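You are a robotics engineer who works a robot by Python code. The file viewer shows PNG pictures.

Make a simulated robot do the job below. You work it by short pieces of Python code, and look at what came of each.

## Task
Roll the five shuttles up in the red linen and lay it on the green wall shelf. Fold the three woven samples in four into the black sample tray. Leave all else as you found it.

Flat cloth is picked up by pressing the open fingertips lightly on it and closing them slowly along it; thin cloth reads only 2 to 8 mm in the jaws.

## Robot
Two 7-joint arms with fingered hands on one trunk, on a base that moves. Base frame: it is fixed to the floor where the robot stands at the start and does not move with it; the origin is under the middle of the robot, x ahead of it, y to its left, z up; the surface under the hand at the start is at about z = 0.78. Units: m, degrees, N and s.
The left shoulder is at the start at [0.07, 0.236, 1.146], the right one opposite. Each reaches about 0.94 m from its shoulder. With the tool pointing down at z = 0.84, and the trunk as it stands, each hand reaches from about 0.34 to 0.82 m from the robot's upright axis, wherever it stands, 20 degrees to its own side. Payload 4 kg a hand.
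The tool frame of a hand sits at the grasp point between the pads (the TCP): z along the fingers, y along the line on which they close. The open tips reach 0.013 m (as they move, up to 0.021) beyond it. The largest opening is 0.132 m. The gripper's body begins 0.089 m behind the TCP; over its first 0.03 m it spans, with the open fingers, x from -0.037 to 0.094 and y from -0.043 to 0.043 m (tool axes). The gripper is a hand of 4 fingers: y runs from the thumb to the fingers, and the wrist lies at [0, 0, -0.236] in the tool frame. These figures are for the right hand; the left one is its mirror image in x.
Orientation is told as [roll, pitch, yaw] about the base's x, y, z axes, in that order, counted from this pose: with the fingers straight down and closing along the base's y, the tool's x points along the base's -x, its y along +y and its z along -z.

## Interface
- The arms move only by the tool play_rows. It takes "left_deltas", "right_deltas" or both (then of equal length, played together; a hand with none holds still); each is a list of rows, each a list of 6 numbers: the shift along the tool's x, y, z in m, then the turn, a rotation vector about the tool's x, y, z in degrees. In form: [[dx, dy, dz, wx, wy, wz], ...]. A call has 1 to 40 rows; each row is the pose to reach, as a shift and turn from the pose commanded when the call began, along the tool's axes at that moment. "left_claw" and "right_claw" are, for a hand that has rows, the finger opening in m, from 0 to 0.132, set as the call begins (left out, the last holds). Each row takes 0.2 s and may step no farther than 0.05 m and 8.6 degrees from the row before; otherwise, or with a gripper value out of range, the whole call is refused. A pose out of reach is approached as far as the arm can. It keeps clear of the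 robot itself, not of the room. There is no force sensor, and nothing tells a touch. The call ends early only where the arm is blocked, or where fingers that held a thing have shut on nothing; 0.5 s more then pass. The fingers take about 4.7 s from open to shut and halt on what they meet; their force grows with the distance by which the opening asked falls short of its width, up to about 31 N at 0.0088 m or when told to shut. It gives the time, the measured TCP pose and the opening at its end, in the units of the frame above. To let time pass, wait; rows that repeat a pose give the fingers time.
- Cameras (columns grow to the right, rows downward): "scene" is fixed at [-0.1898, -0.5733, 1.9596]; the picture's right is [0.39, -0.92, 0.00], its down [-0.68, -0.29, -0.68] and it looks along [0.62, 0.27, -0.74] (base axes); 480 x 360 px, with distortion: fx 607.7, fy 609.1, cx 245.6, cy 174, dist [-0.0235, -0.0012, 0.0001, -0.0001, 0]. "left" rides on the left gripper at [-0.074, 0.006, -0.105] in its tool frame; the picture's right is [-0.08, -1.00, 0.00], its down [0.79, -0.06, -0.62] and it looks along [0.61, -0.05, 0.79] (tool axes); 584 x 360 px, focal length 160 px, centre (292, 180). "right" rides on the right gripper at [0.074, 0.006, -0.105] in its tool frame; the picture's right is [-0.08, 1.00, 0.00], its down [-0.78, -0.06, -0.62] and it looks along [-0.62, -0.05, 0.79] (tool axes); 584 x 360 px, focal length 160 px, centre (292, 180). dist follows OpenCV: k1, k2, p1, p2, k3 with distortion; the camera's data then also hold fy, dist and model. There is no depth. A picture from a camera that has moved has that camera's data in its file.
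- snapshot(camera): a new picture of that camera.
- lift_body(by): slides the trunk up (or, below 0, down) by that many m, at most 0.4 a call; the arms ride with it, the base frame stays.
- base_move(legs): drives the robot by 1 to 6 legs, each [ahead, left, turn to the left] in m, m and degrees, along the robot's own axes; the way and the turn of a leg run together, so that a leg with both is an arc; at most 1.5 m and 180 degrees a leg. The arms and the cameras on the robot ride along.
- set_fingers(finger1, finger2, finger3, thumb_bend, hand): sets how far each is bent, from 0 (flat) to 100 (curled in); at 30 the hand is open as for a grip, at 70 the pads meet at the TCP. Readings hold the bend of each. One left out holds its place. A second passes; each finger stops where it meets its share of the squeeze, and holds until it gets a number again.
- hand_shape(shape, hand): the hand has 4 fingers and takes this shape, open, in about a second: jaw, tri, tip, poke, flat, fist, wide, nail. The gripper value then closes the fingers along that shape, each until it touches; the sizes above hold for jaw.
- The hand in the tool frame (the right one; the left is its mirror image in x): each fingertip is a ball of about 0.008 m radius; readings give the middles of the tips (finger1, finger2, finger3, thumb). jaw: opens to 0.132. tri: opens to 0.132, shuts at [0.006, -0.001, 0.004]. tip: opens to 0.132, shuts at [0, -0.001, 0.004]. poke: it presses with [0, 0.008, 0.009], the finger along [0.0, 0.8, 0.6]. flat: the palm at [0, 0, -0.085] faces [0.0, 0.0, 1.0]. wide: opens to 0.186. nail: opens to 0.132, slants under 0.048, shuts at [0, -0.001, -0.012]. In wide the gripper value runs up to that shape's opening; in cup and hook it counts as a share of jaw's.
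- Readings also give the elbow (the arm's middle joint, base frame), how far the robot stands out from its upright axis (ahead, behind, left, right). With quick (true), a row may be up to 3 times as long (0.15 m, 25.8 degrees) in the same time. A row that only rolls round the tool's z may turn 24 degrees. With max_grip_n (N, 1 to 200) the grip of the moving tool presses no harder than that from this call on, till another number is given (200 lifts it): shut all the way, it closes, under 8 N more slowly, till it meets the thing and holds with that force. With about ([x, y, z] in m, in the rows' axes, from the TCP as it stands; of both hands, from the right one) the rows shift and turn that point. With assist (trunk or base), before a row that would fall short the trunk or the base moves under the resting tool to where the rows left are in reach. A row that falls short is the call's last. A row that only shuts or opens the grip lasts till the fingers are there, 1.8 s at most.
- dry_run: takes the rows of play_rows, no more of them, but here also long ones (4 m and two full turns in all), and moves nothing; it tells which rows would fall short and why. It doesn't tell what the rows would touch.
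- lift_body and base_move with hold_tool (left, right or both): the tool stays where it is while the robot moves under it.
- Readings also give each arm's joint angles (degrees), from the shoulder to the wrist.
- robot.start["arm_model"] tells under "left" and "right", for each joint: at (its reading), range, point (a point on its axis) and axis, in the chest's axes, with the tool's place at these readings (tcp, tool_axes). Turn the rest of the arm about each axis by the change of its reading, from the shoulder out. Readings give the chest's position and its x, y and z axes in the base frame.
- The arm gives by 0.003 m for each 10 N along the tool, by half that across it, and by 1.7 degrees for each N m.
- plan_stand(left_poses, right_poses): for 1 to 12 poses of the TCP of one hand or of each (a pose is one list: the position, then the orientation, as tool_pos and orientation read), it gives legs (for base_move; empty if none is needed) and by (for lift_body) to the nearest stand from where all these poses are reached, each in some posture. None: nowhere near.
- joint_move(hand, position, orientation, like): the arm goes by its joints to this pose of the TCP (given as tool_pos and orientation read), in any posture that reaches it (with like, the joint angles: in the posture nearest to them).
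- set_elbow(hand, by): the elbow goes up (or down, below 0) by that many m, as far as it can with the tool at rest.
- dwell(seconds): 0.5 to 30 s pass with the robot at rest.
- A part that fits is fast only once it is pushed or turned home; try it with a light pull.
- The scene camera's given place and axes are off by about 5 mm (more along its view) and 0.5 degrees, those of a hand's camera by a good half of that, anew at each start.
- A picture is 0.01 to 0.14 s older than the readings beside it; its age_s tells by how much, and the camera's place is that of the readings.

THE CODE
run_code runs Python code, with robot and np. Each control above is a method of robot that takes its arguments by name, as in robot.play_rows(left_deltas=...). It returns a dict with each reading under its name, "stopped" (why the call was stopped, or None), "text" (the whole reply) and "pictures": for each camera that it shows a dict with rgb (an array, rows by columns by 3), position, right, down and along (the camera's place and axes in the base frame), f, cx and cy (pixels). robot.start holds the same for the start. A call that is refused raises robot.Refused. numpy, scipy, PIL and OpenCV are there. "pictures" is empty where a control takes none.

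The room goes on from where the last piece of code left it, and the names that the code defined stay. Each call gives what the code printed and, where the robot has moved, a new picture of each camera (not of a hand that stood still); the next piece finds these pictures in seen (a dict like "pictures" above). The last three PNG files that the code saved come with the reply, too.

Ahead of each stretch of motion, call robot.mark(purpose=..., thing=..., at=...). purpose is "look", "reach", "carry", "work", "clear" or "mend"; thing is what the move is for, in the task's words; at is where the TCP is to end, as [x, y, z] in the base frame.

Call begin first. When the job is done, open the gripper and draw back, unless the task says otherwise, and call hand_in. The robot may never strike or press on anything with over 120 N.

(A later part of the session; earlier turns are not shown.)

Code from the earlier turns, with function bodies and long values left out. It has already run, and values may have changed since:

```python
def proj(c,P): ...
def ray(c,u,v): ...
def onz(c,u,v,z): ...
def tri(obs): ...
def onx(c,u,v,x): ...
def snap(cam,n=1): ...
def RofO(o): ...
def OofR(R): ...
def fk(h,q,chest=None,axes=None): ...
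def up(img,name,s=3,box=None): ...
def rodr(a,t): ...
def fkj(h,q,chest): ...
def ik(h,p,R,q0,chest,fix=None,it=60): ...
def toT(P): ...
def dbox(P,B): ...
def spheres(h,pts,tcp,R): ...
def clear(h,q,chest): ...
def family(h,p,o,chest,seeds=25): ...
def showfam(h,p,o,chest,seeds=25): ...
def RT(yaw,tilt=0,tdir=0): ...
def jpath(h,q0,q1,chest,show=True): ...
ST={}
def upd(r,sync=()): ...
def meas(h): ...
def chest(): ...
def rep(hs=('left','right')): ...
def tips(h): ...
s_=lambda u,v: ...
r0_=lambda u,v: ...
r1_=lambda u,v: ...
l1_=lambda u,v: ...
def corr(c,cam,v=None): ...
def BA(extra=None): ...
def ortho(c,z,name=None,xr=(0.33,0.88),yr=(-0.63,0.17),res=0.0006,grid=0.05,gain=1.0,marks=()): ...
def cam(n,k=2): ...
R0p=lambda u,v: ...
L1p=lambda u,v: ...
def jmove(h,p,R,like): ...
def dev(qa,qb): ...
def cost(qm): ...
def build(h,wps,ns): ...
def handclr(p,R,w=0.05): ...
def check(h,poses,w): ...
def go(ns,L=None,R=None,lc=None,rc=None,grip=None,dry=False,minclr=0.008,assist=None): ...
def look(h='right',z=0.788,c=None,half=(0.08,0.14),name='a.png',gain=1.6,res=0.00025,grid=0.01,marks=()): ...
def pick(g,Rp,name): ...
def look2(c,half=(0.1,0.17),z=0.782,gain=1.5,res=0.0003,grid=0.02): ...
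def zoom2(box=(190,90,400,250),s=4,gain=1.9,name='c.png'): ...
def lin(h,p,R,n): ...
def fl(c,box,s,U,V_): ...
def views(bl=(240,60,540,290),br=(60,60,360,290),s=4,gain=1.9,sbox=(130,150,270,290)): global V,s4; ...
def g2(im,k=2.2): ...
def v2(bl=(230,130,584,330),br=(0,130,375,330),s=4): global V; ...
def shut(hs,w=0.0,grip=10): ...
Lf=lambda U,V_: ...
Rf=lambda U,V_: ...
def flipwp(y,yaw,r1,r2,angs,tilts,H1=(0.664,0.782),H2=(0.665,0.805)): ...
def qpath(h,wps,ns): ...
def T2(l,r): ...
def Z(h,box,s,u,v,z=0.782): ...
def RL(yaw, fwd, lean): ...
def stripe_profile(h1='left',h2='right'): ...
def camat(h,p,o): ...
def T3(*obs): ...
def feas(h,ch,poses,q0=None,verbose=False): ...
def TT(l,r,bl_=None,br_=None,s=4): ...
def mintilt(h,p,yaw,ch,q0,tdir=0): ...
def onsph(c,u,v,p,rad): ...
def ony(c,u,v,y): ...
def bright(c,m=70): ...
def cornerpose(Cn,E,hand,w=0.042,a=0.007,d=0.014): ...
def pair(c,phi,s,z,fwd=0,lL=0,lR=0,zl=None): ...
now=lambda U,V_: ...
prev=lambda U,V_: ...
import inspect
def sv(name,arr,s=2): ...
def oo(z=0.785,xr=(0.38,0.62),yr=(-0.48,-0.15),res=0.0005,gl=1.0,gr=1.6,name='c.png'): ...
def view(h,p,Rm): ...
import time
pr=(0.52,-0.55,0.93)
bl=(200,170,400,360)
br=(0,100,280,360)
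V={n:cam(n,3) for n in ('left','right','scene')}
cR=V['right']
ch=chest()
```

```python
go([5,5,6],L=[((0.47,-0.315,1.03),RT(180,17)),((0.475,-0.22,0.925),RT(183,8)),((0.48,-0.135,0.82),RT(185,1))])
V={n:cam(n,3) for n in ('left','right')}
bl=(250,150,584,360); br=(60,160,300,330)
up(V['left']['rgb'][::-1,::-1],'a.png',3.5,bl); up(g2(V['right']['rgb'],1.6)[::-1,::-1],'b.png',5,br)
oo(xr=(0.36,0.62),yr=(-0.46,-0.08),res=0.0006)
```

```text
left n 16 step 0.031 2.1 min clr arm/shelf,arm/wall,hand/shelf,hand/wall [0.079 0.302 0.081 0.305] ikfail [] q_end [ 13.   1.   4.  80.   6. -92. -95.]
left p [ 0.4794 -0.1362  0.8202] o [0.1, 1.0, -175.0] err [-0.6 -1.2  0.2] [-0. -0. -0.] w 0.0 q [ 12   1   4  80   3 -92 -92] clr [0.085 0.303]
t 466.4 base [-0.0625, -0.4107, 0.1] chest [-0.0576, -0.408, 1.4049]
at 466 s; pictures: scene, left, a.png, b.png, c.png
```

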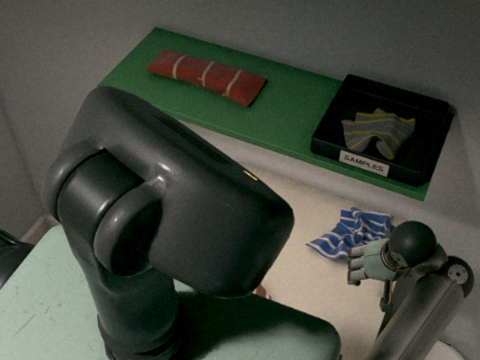

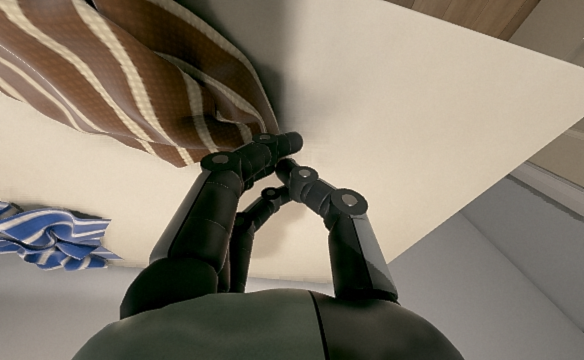

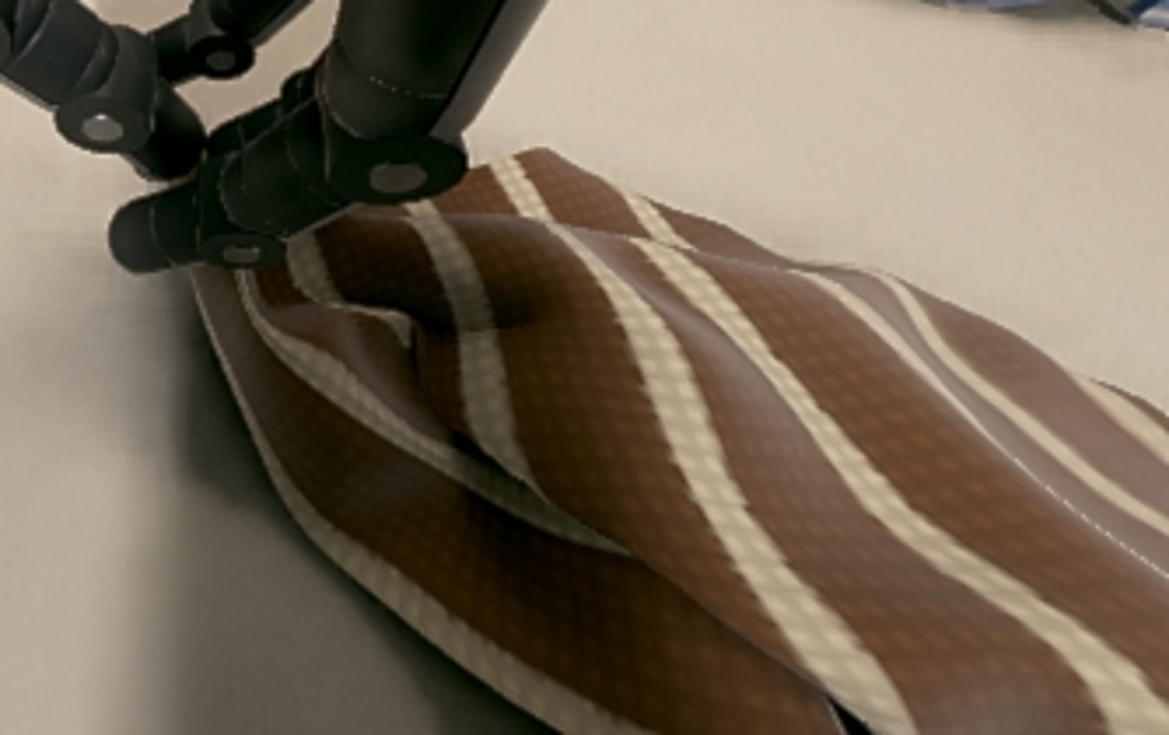

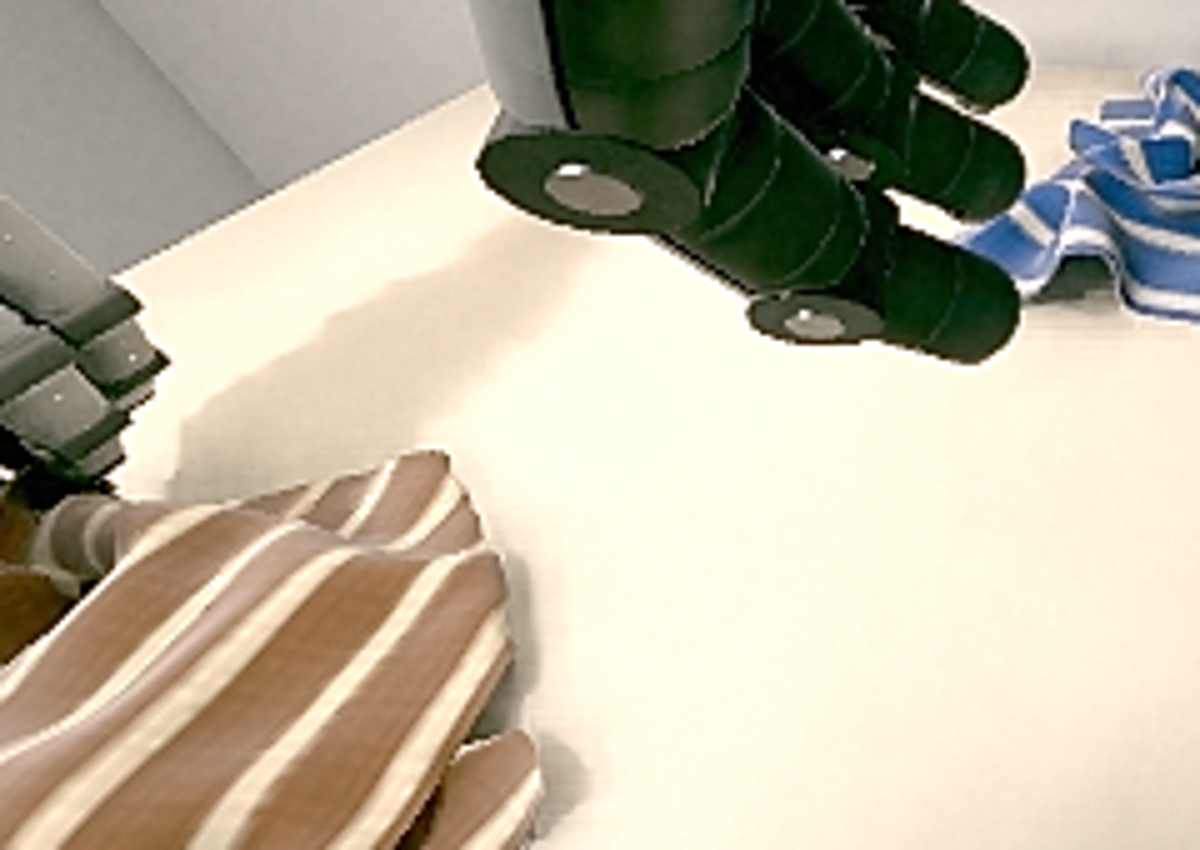

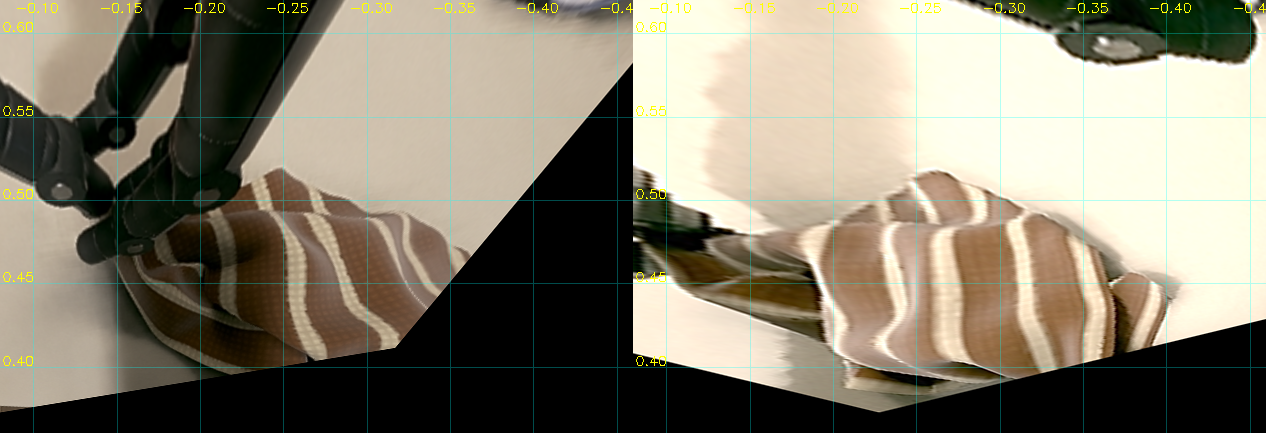

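```python
V={n:cam(n,4) for n in ('left','right')}
br=(0,200,240,360)
up(g2(V['right']['rgb'],1.25)[::-1,::-1],'b.png',5,br)
up(np.asarray(V['left']['rgb'])[::-1,::-1]*1.5,'a.png',4,(284,170,584,360))
```

```text
at 466 s; pictures: b.png, a.png
```

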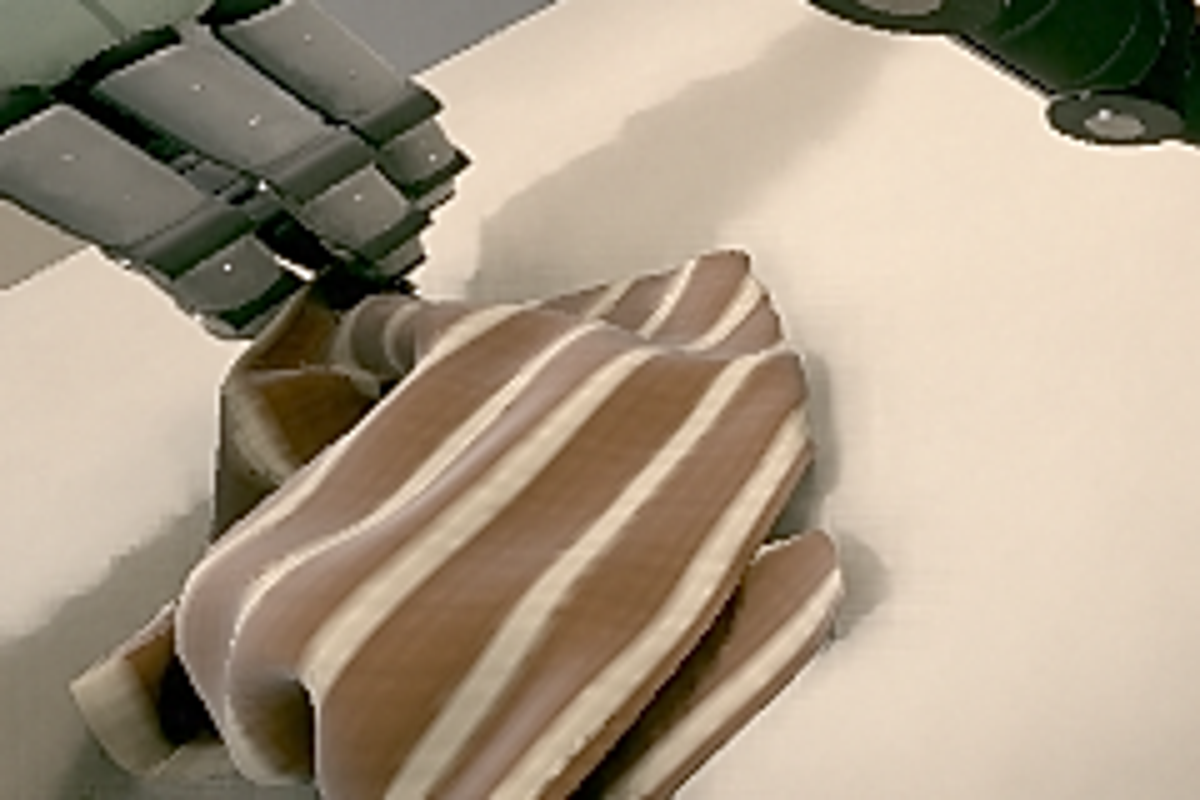

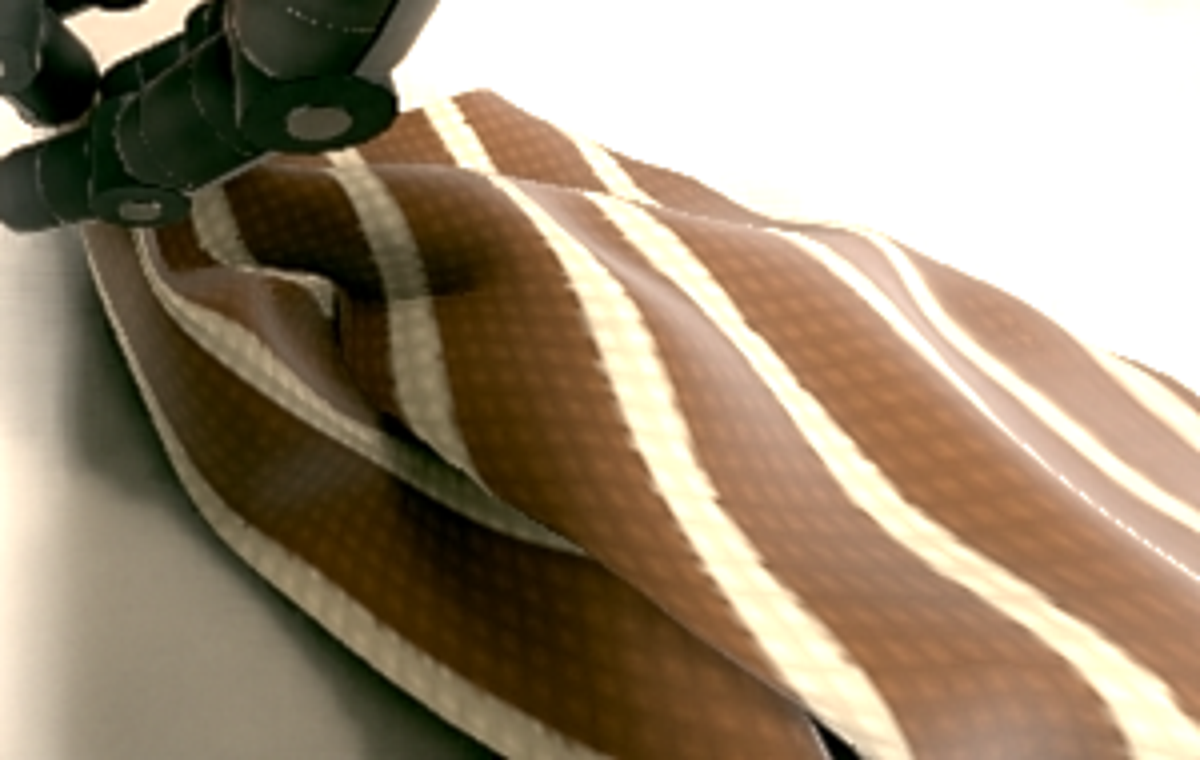

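```python
Lw=[((0.485,-0.19,0.95),RT(195,9)),((0.48,-0.28,1.125),RT(220,28))]
Rw=[((0.46,-0.53,0.925),RT(30,35,38)),((0.40,-0.44,0.90),RT(42,52,42))]
go([6,9],L=Lw,dry=True); go([6,9],R=Rw,dry=True); go([6,9],L=Lw,R=Rw,dry=True)
c=view('right',*Rw[-1]); print(c['position'].round(3),[np.round(proj(c,np.array(P_))).tolist() for P_ in ([0.48,-0.28,1.125],[0.45,-0.31,0.89],[0.48,-0.33,0.81])])
```

```text
left n 15 step 0.031 4.7 min clr arm/shelf,arm/wall,hand/shelf,hand/wall [0.075 0.302 0.061 0.297] ikfail [14] q_end [  18.    4.  -20.  125.   -0. -114.  -29.]
  right n 15 step 0.017 3.9 min clr arm/shelf,arm/wall,hand/shelf,hand/wall [0.068 0.276 0.11  0.245] ikfail [] q_end [-20.  -5.  -1. 111. -40. -42. -94.]
DRY: right hand would fall short: row 2, 3, 4, 5 (row 2: the arm would meet the robot's body; short by 0.011 m and 3.0 degrees; another posture of the arm reaches the last pose; with assist the robot looks for a place from which the rows are in reach)
right fingertips at the last pose, as now bent (base frame): [[0.374, -0.426, 0.878], [0.384, -0.417, 0.897], [0.394, -0.408, 0.915], [0.423, -0.462, 0.898]]
  left n 15 step 0.031 4.7 min clr arm/shelf,arm/wall,hand/shelf,hand/wall [0.075 0.302 0.061 0.297] ikfail [14] q_end [  18.    4.  -20.  125.   -0. -114.  -29.]
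  right n 15 step 0.017 3.9 min clr arm/shelf,arm/wall,hand/shelf,hand/wall [0.068 0.276 0.11  0.245] ikfail [] q_end [-20.  -5.  -1. 111. -40. -42. -94.]
DRY: right hand would fall short: row 2, 3, 4, 5 (row 2: the arm would meet the robot's body; short by 0.011 m and 3.0 degrees; another posture of the arm reaches the last pose; with assist the robot looks for a place from which the rows are in reach)
left fingertips at the last pose, as now bent (base frame): [[0.465, -0.297, 1.114], [0.493, -0.297, 1.126], [0.494, -0.264, 1.13], [0.482, -0.284, 1.125]]
right fingertips at the last pose, as now bent (base frame): [[0.374, -0.426, 0.878], [0.384, -0.417, 0.897], [0.394, -0.408, 0.915], [0.423, -0.462, 0.898]]
[ 0.302 -0.524  0.907] [[341.0, 297.0], [336.0, 167.0], [310.0, 120.0]]
at 466 s; pictures: scene
```

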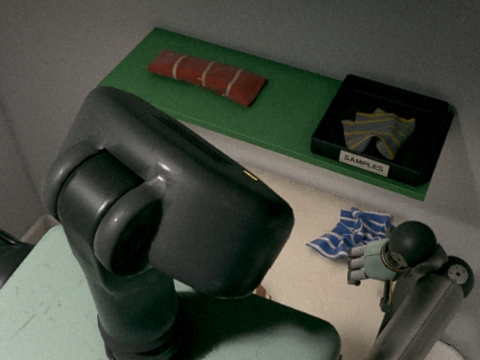

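```python
print([ (k,ST[k]) for k in ST if 'elbow' in k], chest())
for Rw_ in ([((0.49,-0.56,0.92),RT(18,38,30)),((0.40,-0.44,0.90),RT(42,52,42))],
            [((0.47,-0.58,0.90),RT(15,35,35)),((0.40,-0.44,0.90),RT(42,52,42))],
            [((0.50,-0.52,0.90),RT(20,40,25)),((0.40,-0.44,0.90),RT(42,52,42))],
            [((0.49,-0.52,0.90),RT(10,35,10)),((0.38,-0.44,0.90),RT(20,52,20))]):
    go([6,9],R=Rw_,dry=True); print('--')
```

```text
[('left_elbow', [0.1142, -0.1648, 1.0731]), ('right_elbow', [0.15, -0.5908, 1.0911])] [-0.0576 -0.408   1.4049]
  right n 15 step 0.024 4.1 min clr arm/shelf,arm/wall,hand/shelf,hand/wall [0.067 0.275 0.11  0.243] ikfail [] q_end [-18.   7. -11. 112. -33. -39. -85.]
--
  right n 15 step 0.025 4.8 min clr arm/shelf,arm/wall,hand/shelf,hand/wall [0.068 0.275 0.112 0.244] ikfail [] q_end [-20.  -3.  -2. 111. -39. -42. -93.]
--
  right n 15 step 0.019 4.3 min clr arm/shelf,arm/wall,hand/shelf,hand/wall [0.068 0.275 0.111 0.242] ikfail [] q_end [-11.  25. -28. 112. -20. -35. -71.]
--
  right n 15 step 0.021 4.1 min clr arm/shelf,arm/wall,hand/shelf,hand/wall [0.068 0.275 0.111 0.243] ikfail [] q_end [ 13.  35. -81. 114.  44. -47. -65.]
--
at 466 s; pictures: scene
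```

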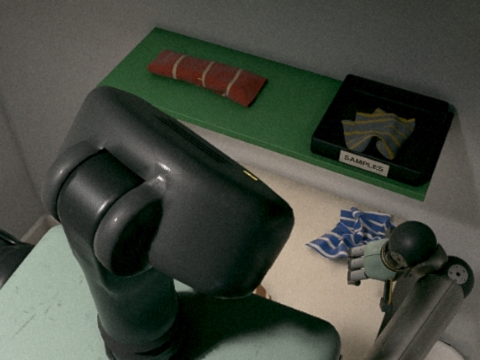

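```python
robot.mark(purpose='mend',thing='brown woven sample',at=[0.385,-0.425,0.92])
Lw=[((0.487,-0.19,0.95),RT(195,9)),((0.482,-0.28,1.12),RT(220,29))]
Rw=[((0.49,-0.555,0.92),RT(19,38,30)),((0.385,-0.425,0.92),RT(47,55,47))]
go([6,9],L=Lw,R=Rw,rc=0.07)
time.sleep(2.0)
V={n:cam(n,2) for n in ('left','right')}
bl=(170,150,420,360); br=(150,30,430,330)
up(g2(V['left']['rgb'],1.4)[::-1,::-1],'a.png',4,bl); up(g2(V['right']['rgb'],2.0)[::-1,::-1],'b.png',3.5,br)
```

```text
left n 15 step 0.031 4.8 min clr arm/shelf,arm/wall,hand/shelf,hand/wall [0.074 0.302 0.059 0.295] ikfail [] q_end [  20.   11.  -28.  125.   15. -113.  -34.]
  right n 15 step 0.027 4.7 min clr arm/shelf,arm/wall,hand/shelf,hand/wall [0.067 0.275 0.11  0.238] ikfail [] q_end [-19.   8. -10. 114. -39. -36. -83.]
left p [ 0.4816 -0.2815  1.1209] o [19.7, 21.7, -136.5] err [-0.4 -1.5  0.9] [-0.1  0.  -0.3] w 0.0 q [  20   12  -29  125   17 -112  -35] clr [0.112 0.34 ]
right p [ 0.385  -0.427   0.9204] o [0.4, -55.0, 46.4] err [ 0.  -2.   0.4] [ 0.2  0.2 -0.3] w 0.0696 q [-19   8 -10 114 -39 -36 -83] clr [0.238 0.434]
t 470.4 base [-0.0625, -0.4107, 0.1] chest [-0.0591, -0.4083, 1.4051]
at 471 s; pictures: scene, right, left, a.png, b.png
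```

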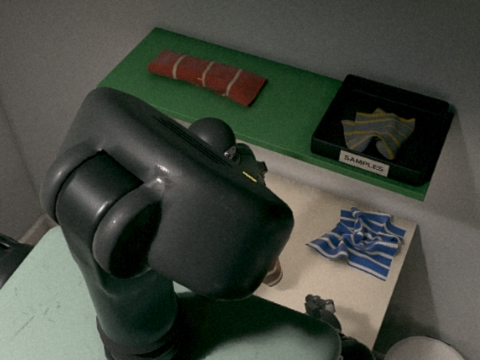

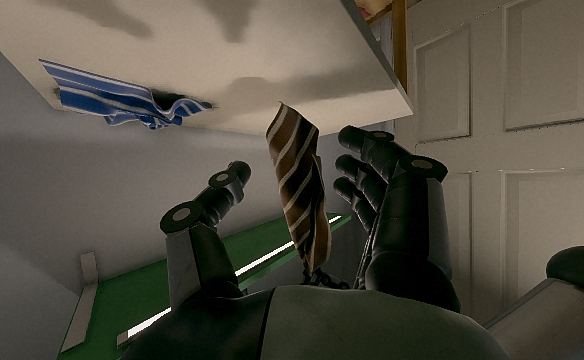

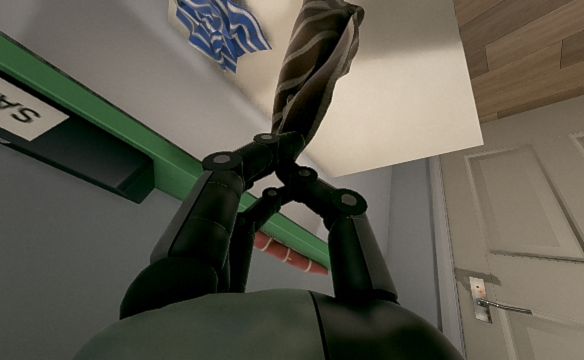

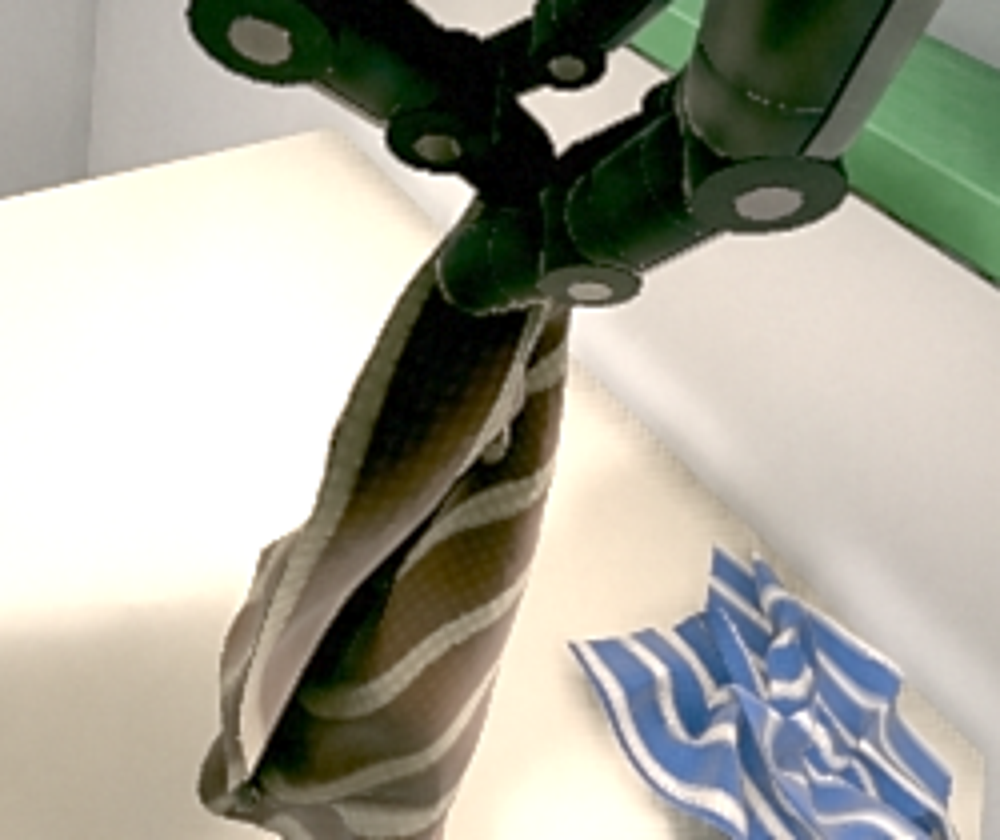

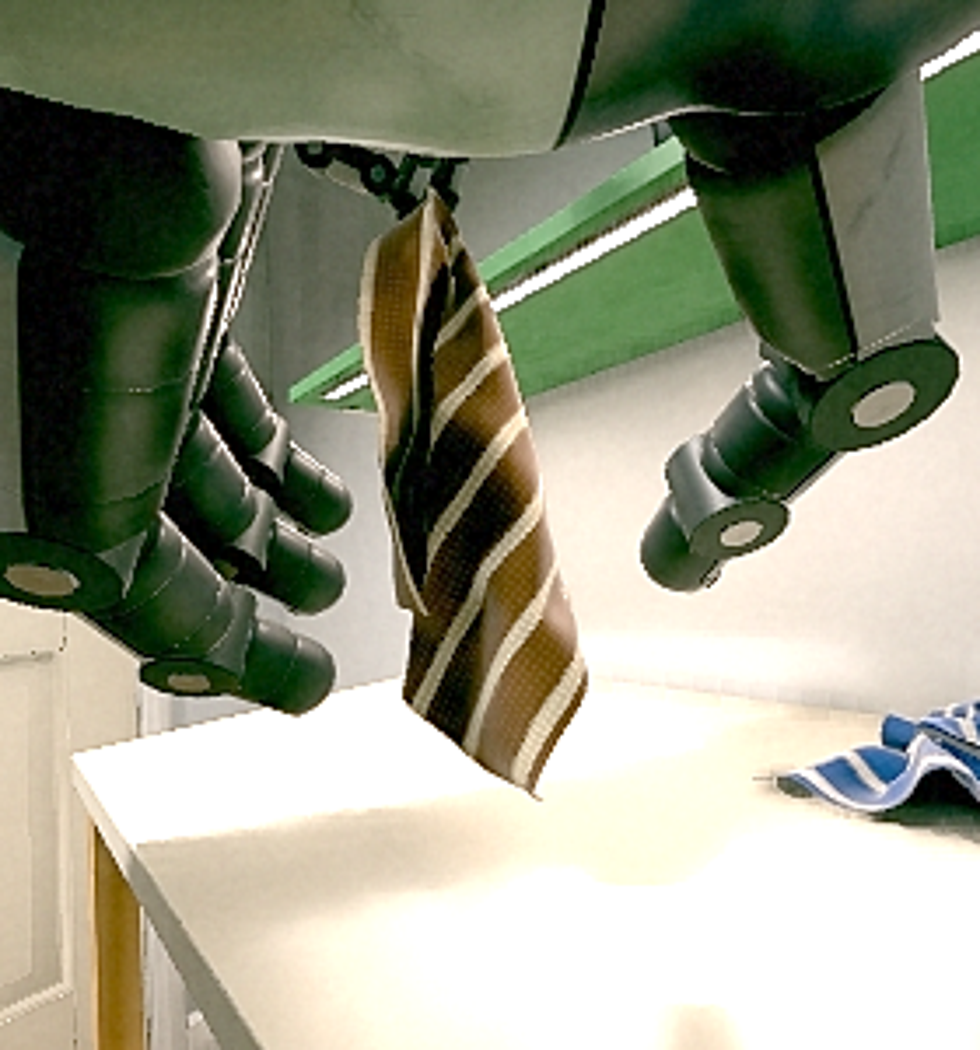

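```python
V={n:cam(n,5) for n in ('left','right')}
bl=(200,250,320,360); br=(230,140,340,270)
up(g2(V['left']['rgb'],1.8)[::-1,::-1],'a.png',9,bl); up(g2(V['right']['rgb'],3.0)[::-1,::-1],'b.png',9,br)
print(V['left']['position'],V['right']['position'])
```

```text
[ 0.38549145 -0.32981329  1.18541418] [ 0.29453483 -0.51865429  0.92018796]
at 471 s; pictures: a.png, b.png
```

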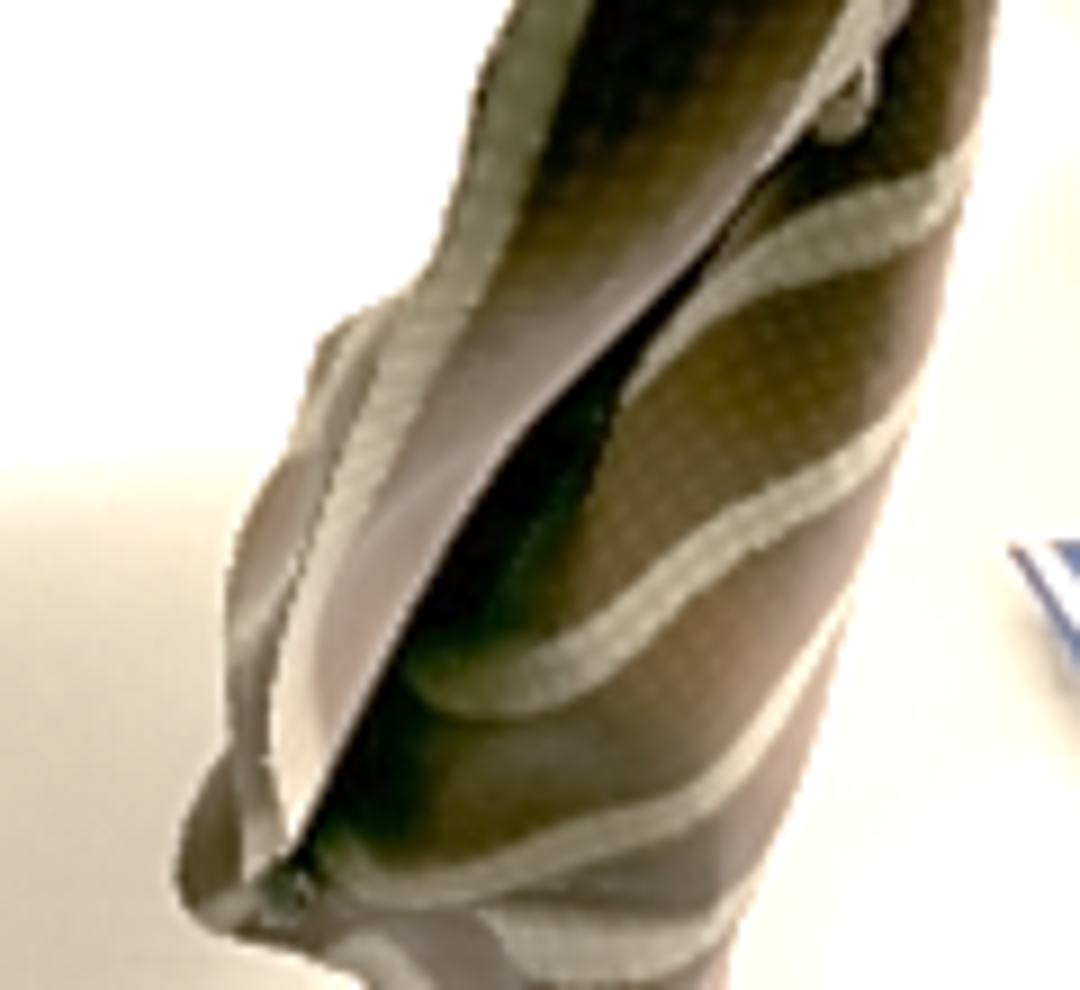

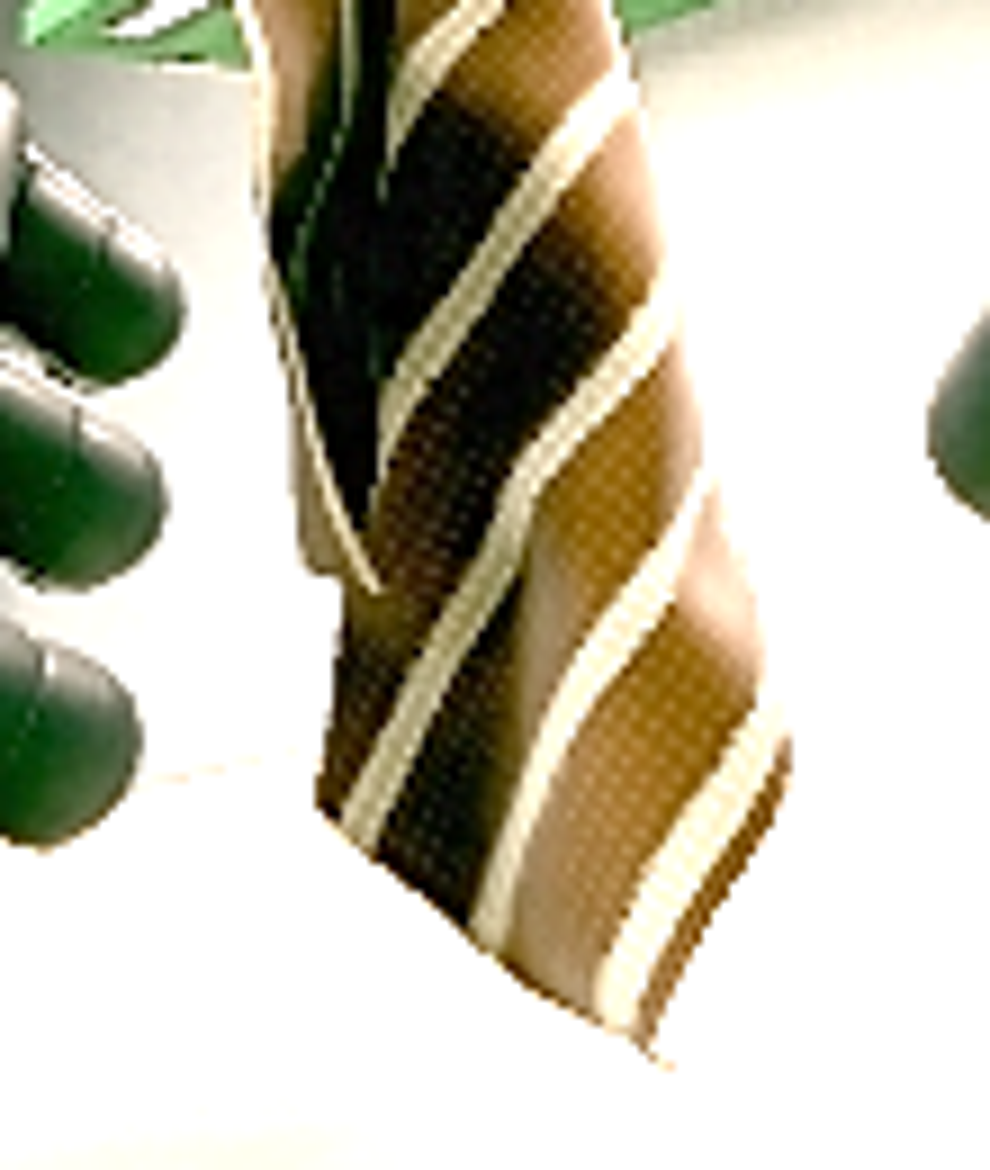

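```python
def TL(l,r,sl=9,sr=9): return T3(fl(V['left'],bl,sl,*l),fl(V['right'],br,sr,*r))
print('D',TL((297,852),(378,592)))
# epipolar matching of a right-picture point on a left-picture polyline
def epi(r,poly,sl=9,sr=9):
    best=None; poly=np.array(poly,float)
    for a,b in zip(poly[:-1],poly[1:]):
        for t in np.linspace(0,1,40):
            l=a+(b-a)*t; p,e=tri([fl(V['left'],bl,sl,*l),fl(V['right'],br,sr,*r)])
            if best is None or e[0]<best[1]: best=(p.round(4),e[0],l.round())
    return best
hem=[(520,0),(480,70),(435,260),(370,400),(320,540),(275,670),(272,760),(297,852)]
for r in [(378,592),(335,505),(305,420),(275,300),(258,150),(245,20)]: print('hem',r,epi(r,hem))
s5=[(975,140),(900,200),(780,250),(690,320),(625,400)]
s4=[(910,410),(840,470),(720,540),(620,640),(540,690),(450,700),(410,665)]
s3=[(845,605),(790,700),(700,800),(560,850),(450,895),(370,885),(330,850)]
for nm,poly,rs in [('s5',s5,[(470,20),(410,100),(390,170)]),('s4',s4,[(570,150),(480,270),(410,380),(383,460)]),('s3',s3,[(620,370),(525,480),(470,600),(410,720),(355,835)])]:
    for r in rs: print(nm,r,epi(r,poly))
```

```text
D (array([ 0.4573, -0.3064,  0.8926]), array([0.003, 0.003]))
hem (378, 592) (array([ 0.4931, -0.2655,  0.8875]), 4.636538787165764e-05, array([361., 425.]))
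hem (335, 505) (array([ 0.4739, -0.2776,  0.9081]), 2.1256882258898518e-05, array([325., 526.]))
hem (305, 420) (array([ 0.4476, -0.3057,  0.9252]), 1.3707516169369448e-05, array([293., 835.]))
hem (275, 300) (array([ 0.443 , -0.3055,  0.9469]), 1.7561617693148143e-05, array([286., 812.]))
hem (258, 150) (array([ 0.4512, -0.2911,  0.9774]), 1.4331372127014582e-06, array([323., 533.]))
hem (245, 20) (array([ 0.4499, -0.2914,  1.0022]), 1.3957706849579645e-05, array([353., 447.]))
s5 (470, 20) (array([ 0.4928, -0.308 ,  1.0047]), 3.785546270380214e-05, array([734., 286.]))
s5 (410, 100) (array([ 0.4806, -0.3048,  0.9881]), 0.0019484295529429503, array([625., 400.]))
s5 (390, 170) (array([ 0.4828, -0.3009,  0.9763]), 0.006130090983271253, array([625., 400.]))
s4 (570, 150) (array([ 0.4987, -0.3278,  0.9748]), 4.553746107985545e-05, array([797., 495.]))
s4 (480, 270) (array([ 0.4787, -0.3209,  0.9513]), 6.43564922930803e-05, array([604., 650.]))
s4 (410, 380) (array([ 0.4687, -0.3103,  0.9316]), 6.423963850273302e-05, array([459., 699.]))
s4 (383, 460) (array([ 0.4699, -0.3007,  0.917 ]), 0.0008992343579787514, array([410., 665.]))
s3 (620, 370) (array([ 0.4928, -0.3418,  0.9305]), 7.116721599666478e-06, array([737., 759.]))
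s3 (525, 480) (array([ 0.4764, -0.3317,  0.9117]), 6.182927492270299e-05, array([567., 847.]))
s3 (470, 600) (array([ 0.4683, -0.3236,  0.8909]), 5.0790199571777046e-05, array([453., 894.]))
s3 (410, 720) (array([ 0.4649, -0.3086,  0.8687]), 2.4027475460717535e-05, array([344., 863.]))
s3 (355, 835) (array([ 0.4639, -0.301 ,  0.8487]), 0.0061446867490852, array([330., 850.]))
at 471 s; pictures: none, as the robot has not moved
```

```python
H=np.array([0.448,-0.3057,0.922]); az=22
def dirs(az): a=np.radians(az); return np.array([np.cos(a),np.sin(a),0]),np.array([-np.sin(a),np.cos(a),0])
a_,l_=dirs(az)
for tilt in (75,65):
    Rg=RT(az,tilt,az); pg=H+0.006*a_+0.012*l_
    go([7,4],R=[(pg-0.055*a_,Rg),(pg,Rg)],dry=True)
```

```text
right n 11 step 0.022 6.8 min clr arm/shelf,arm/wall,hand/shelf,hand/wall [0.232 0.405 0.194 0.328] ikfail [] q_end [ -20.  -19.  -22.   89.    1.   -2. -115.]
  right n 11 step 0.022 5.7 min clr arm/shelf,arm/wall,hand/shelf,hand/wall [0.218 0.4   0.197 0.324] ikfail [] q_end [ -20.  -20.  -26.   94.    9.  -17. -118.]
at 471 s; pictures: scene
```

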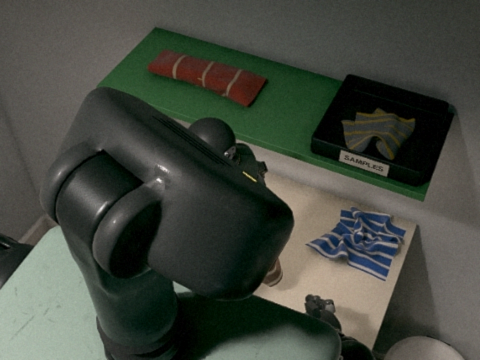

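```python
Vold=dict(V); blo,bro=bl,br
Rg=RT(az,70,az); pg=H+0.006*a_+0.012*l_
robot.mark(purpose='reach',thing='brown woven sample',at=pg.round(3).tolist())
go([8],R=[(pg-0.045*a_,Rg)],rc=0.034)
V={n:cam(n,4) for n in ('left','right')}
br=(220,90,380,290)
up(g2(V['left']['rgb'],1.8)[::-1,::-1],'a.png',9,bl); up(g2(V['right']['rgb'],3.0)[::-1,::-1],'b.png',6,br)
print(tips('right').round(4))
```

```text
right n 8 step 0.022 5.3 min clr arm/shelf,arm/wall,hand/shelf,hand/wall [0.24  0.434 0.217 0.367] ikfail [] q_end [ -27.  -17.  -26.   98.    5.   -9. -116.]
right p [ 0.4072 -0.3105  0.9222] o [-0.1, -70.2, 22.2] err [-0.1 -1.3  0.2] [ 0.  -0.2  0.1] w 0.0347 q [ -21   -6  -37   98   17   -9 -106] clr [0.258 0.445]
t 473.8 base [-0.0625, -0.4107, 0.1] chest [-0.0596, -0.4078, 1.4052]
[[ 0.3946 -0.2887  0.8992]
 [ 0.4023 -0.2862  0.9204]
 [ 0.4095 -0.2827  0.9424]
 [ 0.42   -0.3335  0.9216]]
at 474 s; pictures: scene, right, a.png, b.png
```

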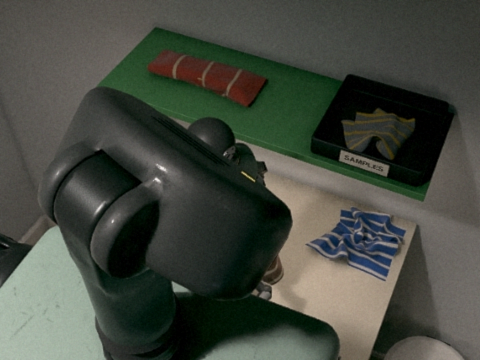

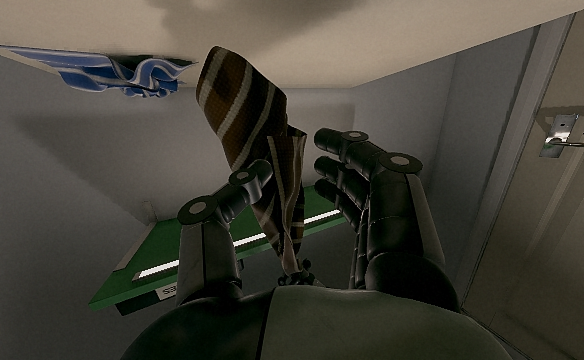

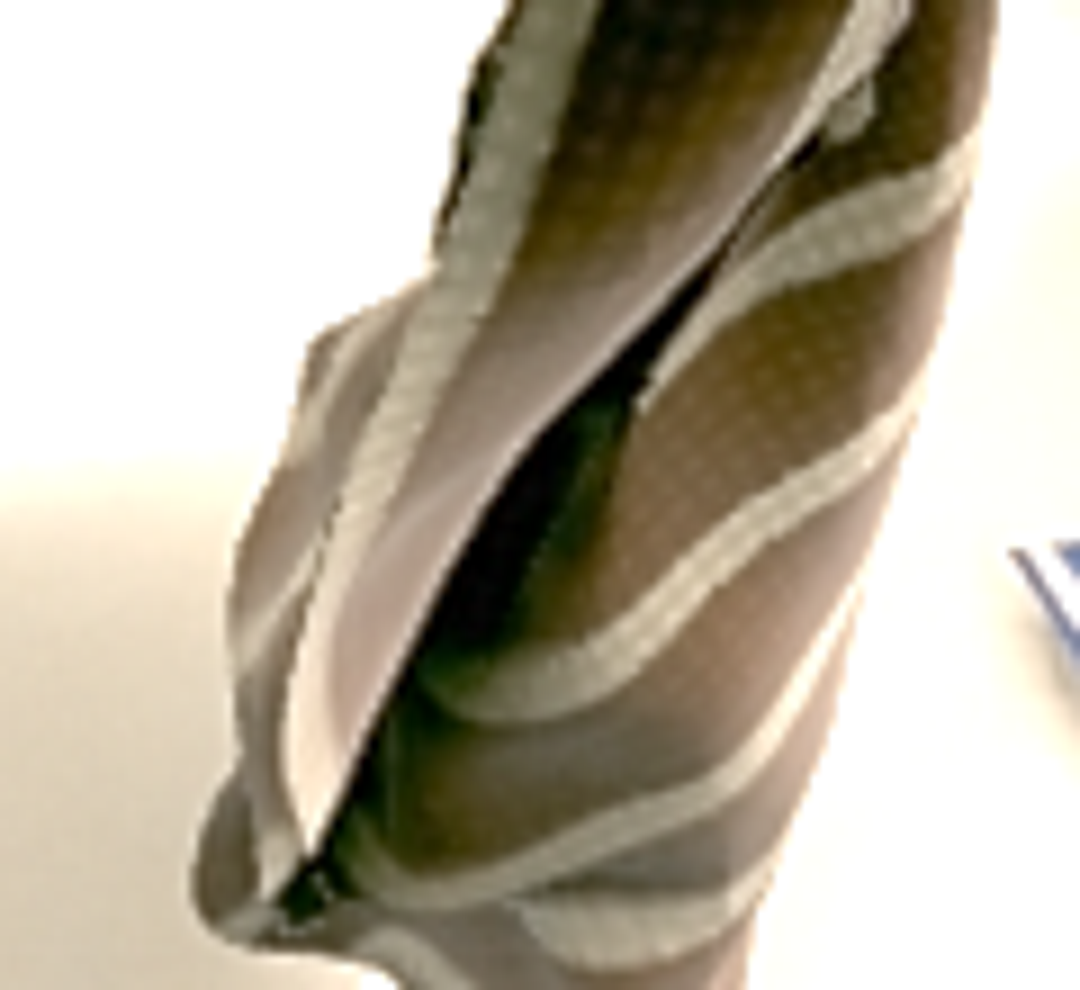

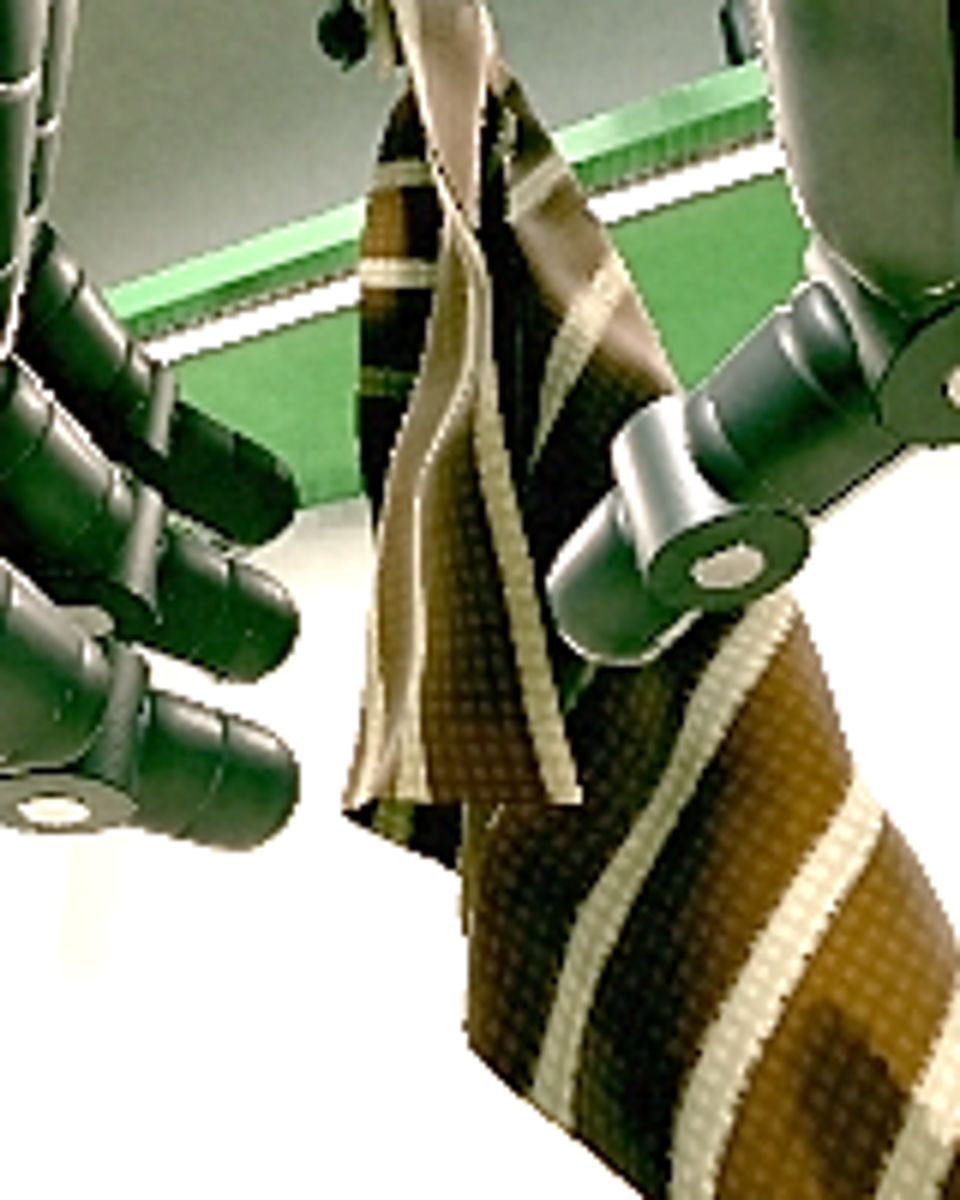

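```python
for nm,o,n_,l in [('D',(380,595),(582,803),(312,860)),('crest',(305,572),(345,808),None),('Bcrest',(318,803),(467,1045),None)]:
    print(nm,T3(fl(Vold['right'],bro,9,*o),fl(V['right'],br,6,*n_)))
    if l: print('  with left',T3(fl(V['left'],bl,9,*l),fl(V['right'],br,6,*n_)))
def epi2(r,poly):
    best=None; poly=np.array(poly,float)
    for a,b in zip(poly[:-1],poly[1:]):
        for t in np.linspace(0,1,40):
            l=a+(b-a)*t; p,e=tri([fl(Vold['right'],bro,9,*l),fl(V['right'],br,6,*r)])
            if best is None or e[0]<best[1]: best=(p.round(4),e[0],l.round())
    return best
hemo=[(380,595),(340,505),(310,420),(280,300),(262,150),(250,20)]
for r in [(565,720),(540,620),(515,500),(495,380),(490,300)]: print('hem',r,epi2(r,hemo))
# stripe 8 end: 0.037 from the tip
D=T3(fl(Vold['right'],bro,9,380,595),fl(V['right'],br,6,582,803))[0]
c_,a,b=fl(V['right'],br,6,412,803); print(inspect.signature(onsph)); 
for x in (0.455,0.46,0.465,0.47,0.475):
    o=np.array(c_['position']); d=ray(c_,a,b); d=d[1] if isinstance(d,tuple) else d; P_=o+d*(x-o[0])/d[0]; print(P_.round(4),np.linalg.norm(P_-D).round(4))
```

```text
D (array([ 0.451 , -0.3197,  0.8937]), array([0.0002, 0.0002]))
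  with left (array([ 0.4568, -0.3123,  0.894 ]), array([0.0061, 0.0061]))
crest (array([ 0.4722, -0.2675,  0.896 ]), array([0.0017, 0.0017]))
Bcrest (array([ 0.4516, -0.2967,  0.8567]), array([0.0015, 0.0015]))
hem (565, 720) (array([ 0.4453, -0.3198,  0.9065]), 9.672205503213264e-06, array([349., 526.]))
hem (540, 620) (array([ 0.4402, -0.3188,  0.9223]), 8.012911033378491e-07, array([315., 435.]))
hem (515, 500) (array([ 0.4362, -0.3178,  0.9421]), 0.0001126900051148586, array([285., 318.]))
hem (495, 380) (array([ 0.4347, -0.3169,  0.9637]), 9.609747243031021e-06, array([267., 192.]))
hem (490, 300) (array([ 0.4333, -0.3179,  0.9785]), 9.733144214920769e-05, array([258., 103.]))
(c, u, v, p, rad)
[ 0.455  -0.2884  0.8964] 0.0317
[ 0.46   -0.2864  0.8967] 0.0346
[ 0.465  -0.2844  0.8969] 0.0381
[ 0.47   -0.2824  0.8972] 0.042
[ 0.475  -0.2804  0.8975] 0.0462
at 474 s; pictures: none, as the robot has not moved
```

```python
print(T3(fl(V['left'],bl,9,325,885),fl(V['right'],br,6,582,803)))
Vold2=dict(V); bro2=br
H=np.array([0.442,-0.316,0.922]); az=58; a_,l_=dirs(az); Rg=RT(az,70,az)
pg=H+0.008*a_+0.008*l_
go([8],R=[(pg-0.04*a_,Rg)])
V={n:cam(n,4) for n in ('left','right')}
bl=(170,230,340,360)
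up(g2(V['left']['rgb'],1.8)[::-1,::-1],'a.png',7,bl); up(g2(V['right']['rgb'],3.0)[::-1,::-1],'b.png',6,br)
print(tips('right').round(4))
```

```text
(array([ 0.4564, -0.3141,  0.8939]), array([0.0044, 0.0044]))
  right n 8 step 0.006 6.6 min clr arm/shelf,arm/wall,hand/shelf,hand/wall [0.221 0.397 0.205 0.358] ikfail [] q_end [ -3.  17. -30.  97. -30. -10. -80.]
right p [ 0.4189 -0.3409  0.9222] o [0.4, -70.1, 57.6] err [ 0.6 -2.   0.2] [ 0.2  0.1 -0. ] w 0.0349 q [ -3  17 -30  97 -30 -10 -80] clr [0.219 0.397]
t 475.8 base [-0.0625, -0.4107, 0.1] chest [-0.0586, -0.4085, 1.4047]
[[ 0.3958 -0.3306  0.8993]
 [ 0.4006 -0.3241  0.9205]
 [ 0.4045 -0.317   0.9425]
 [ 0.4427 -0.352   0.9215]]
at 476 s; pictures: scene, right, a.png, b.png
```

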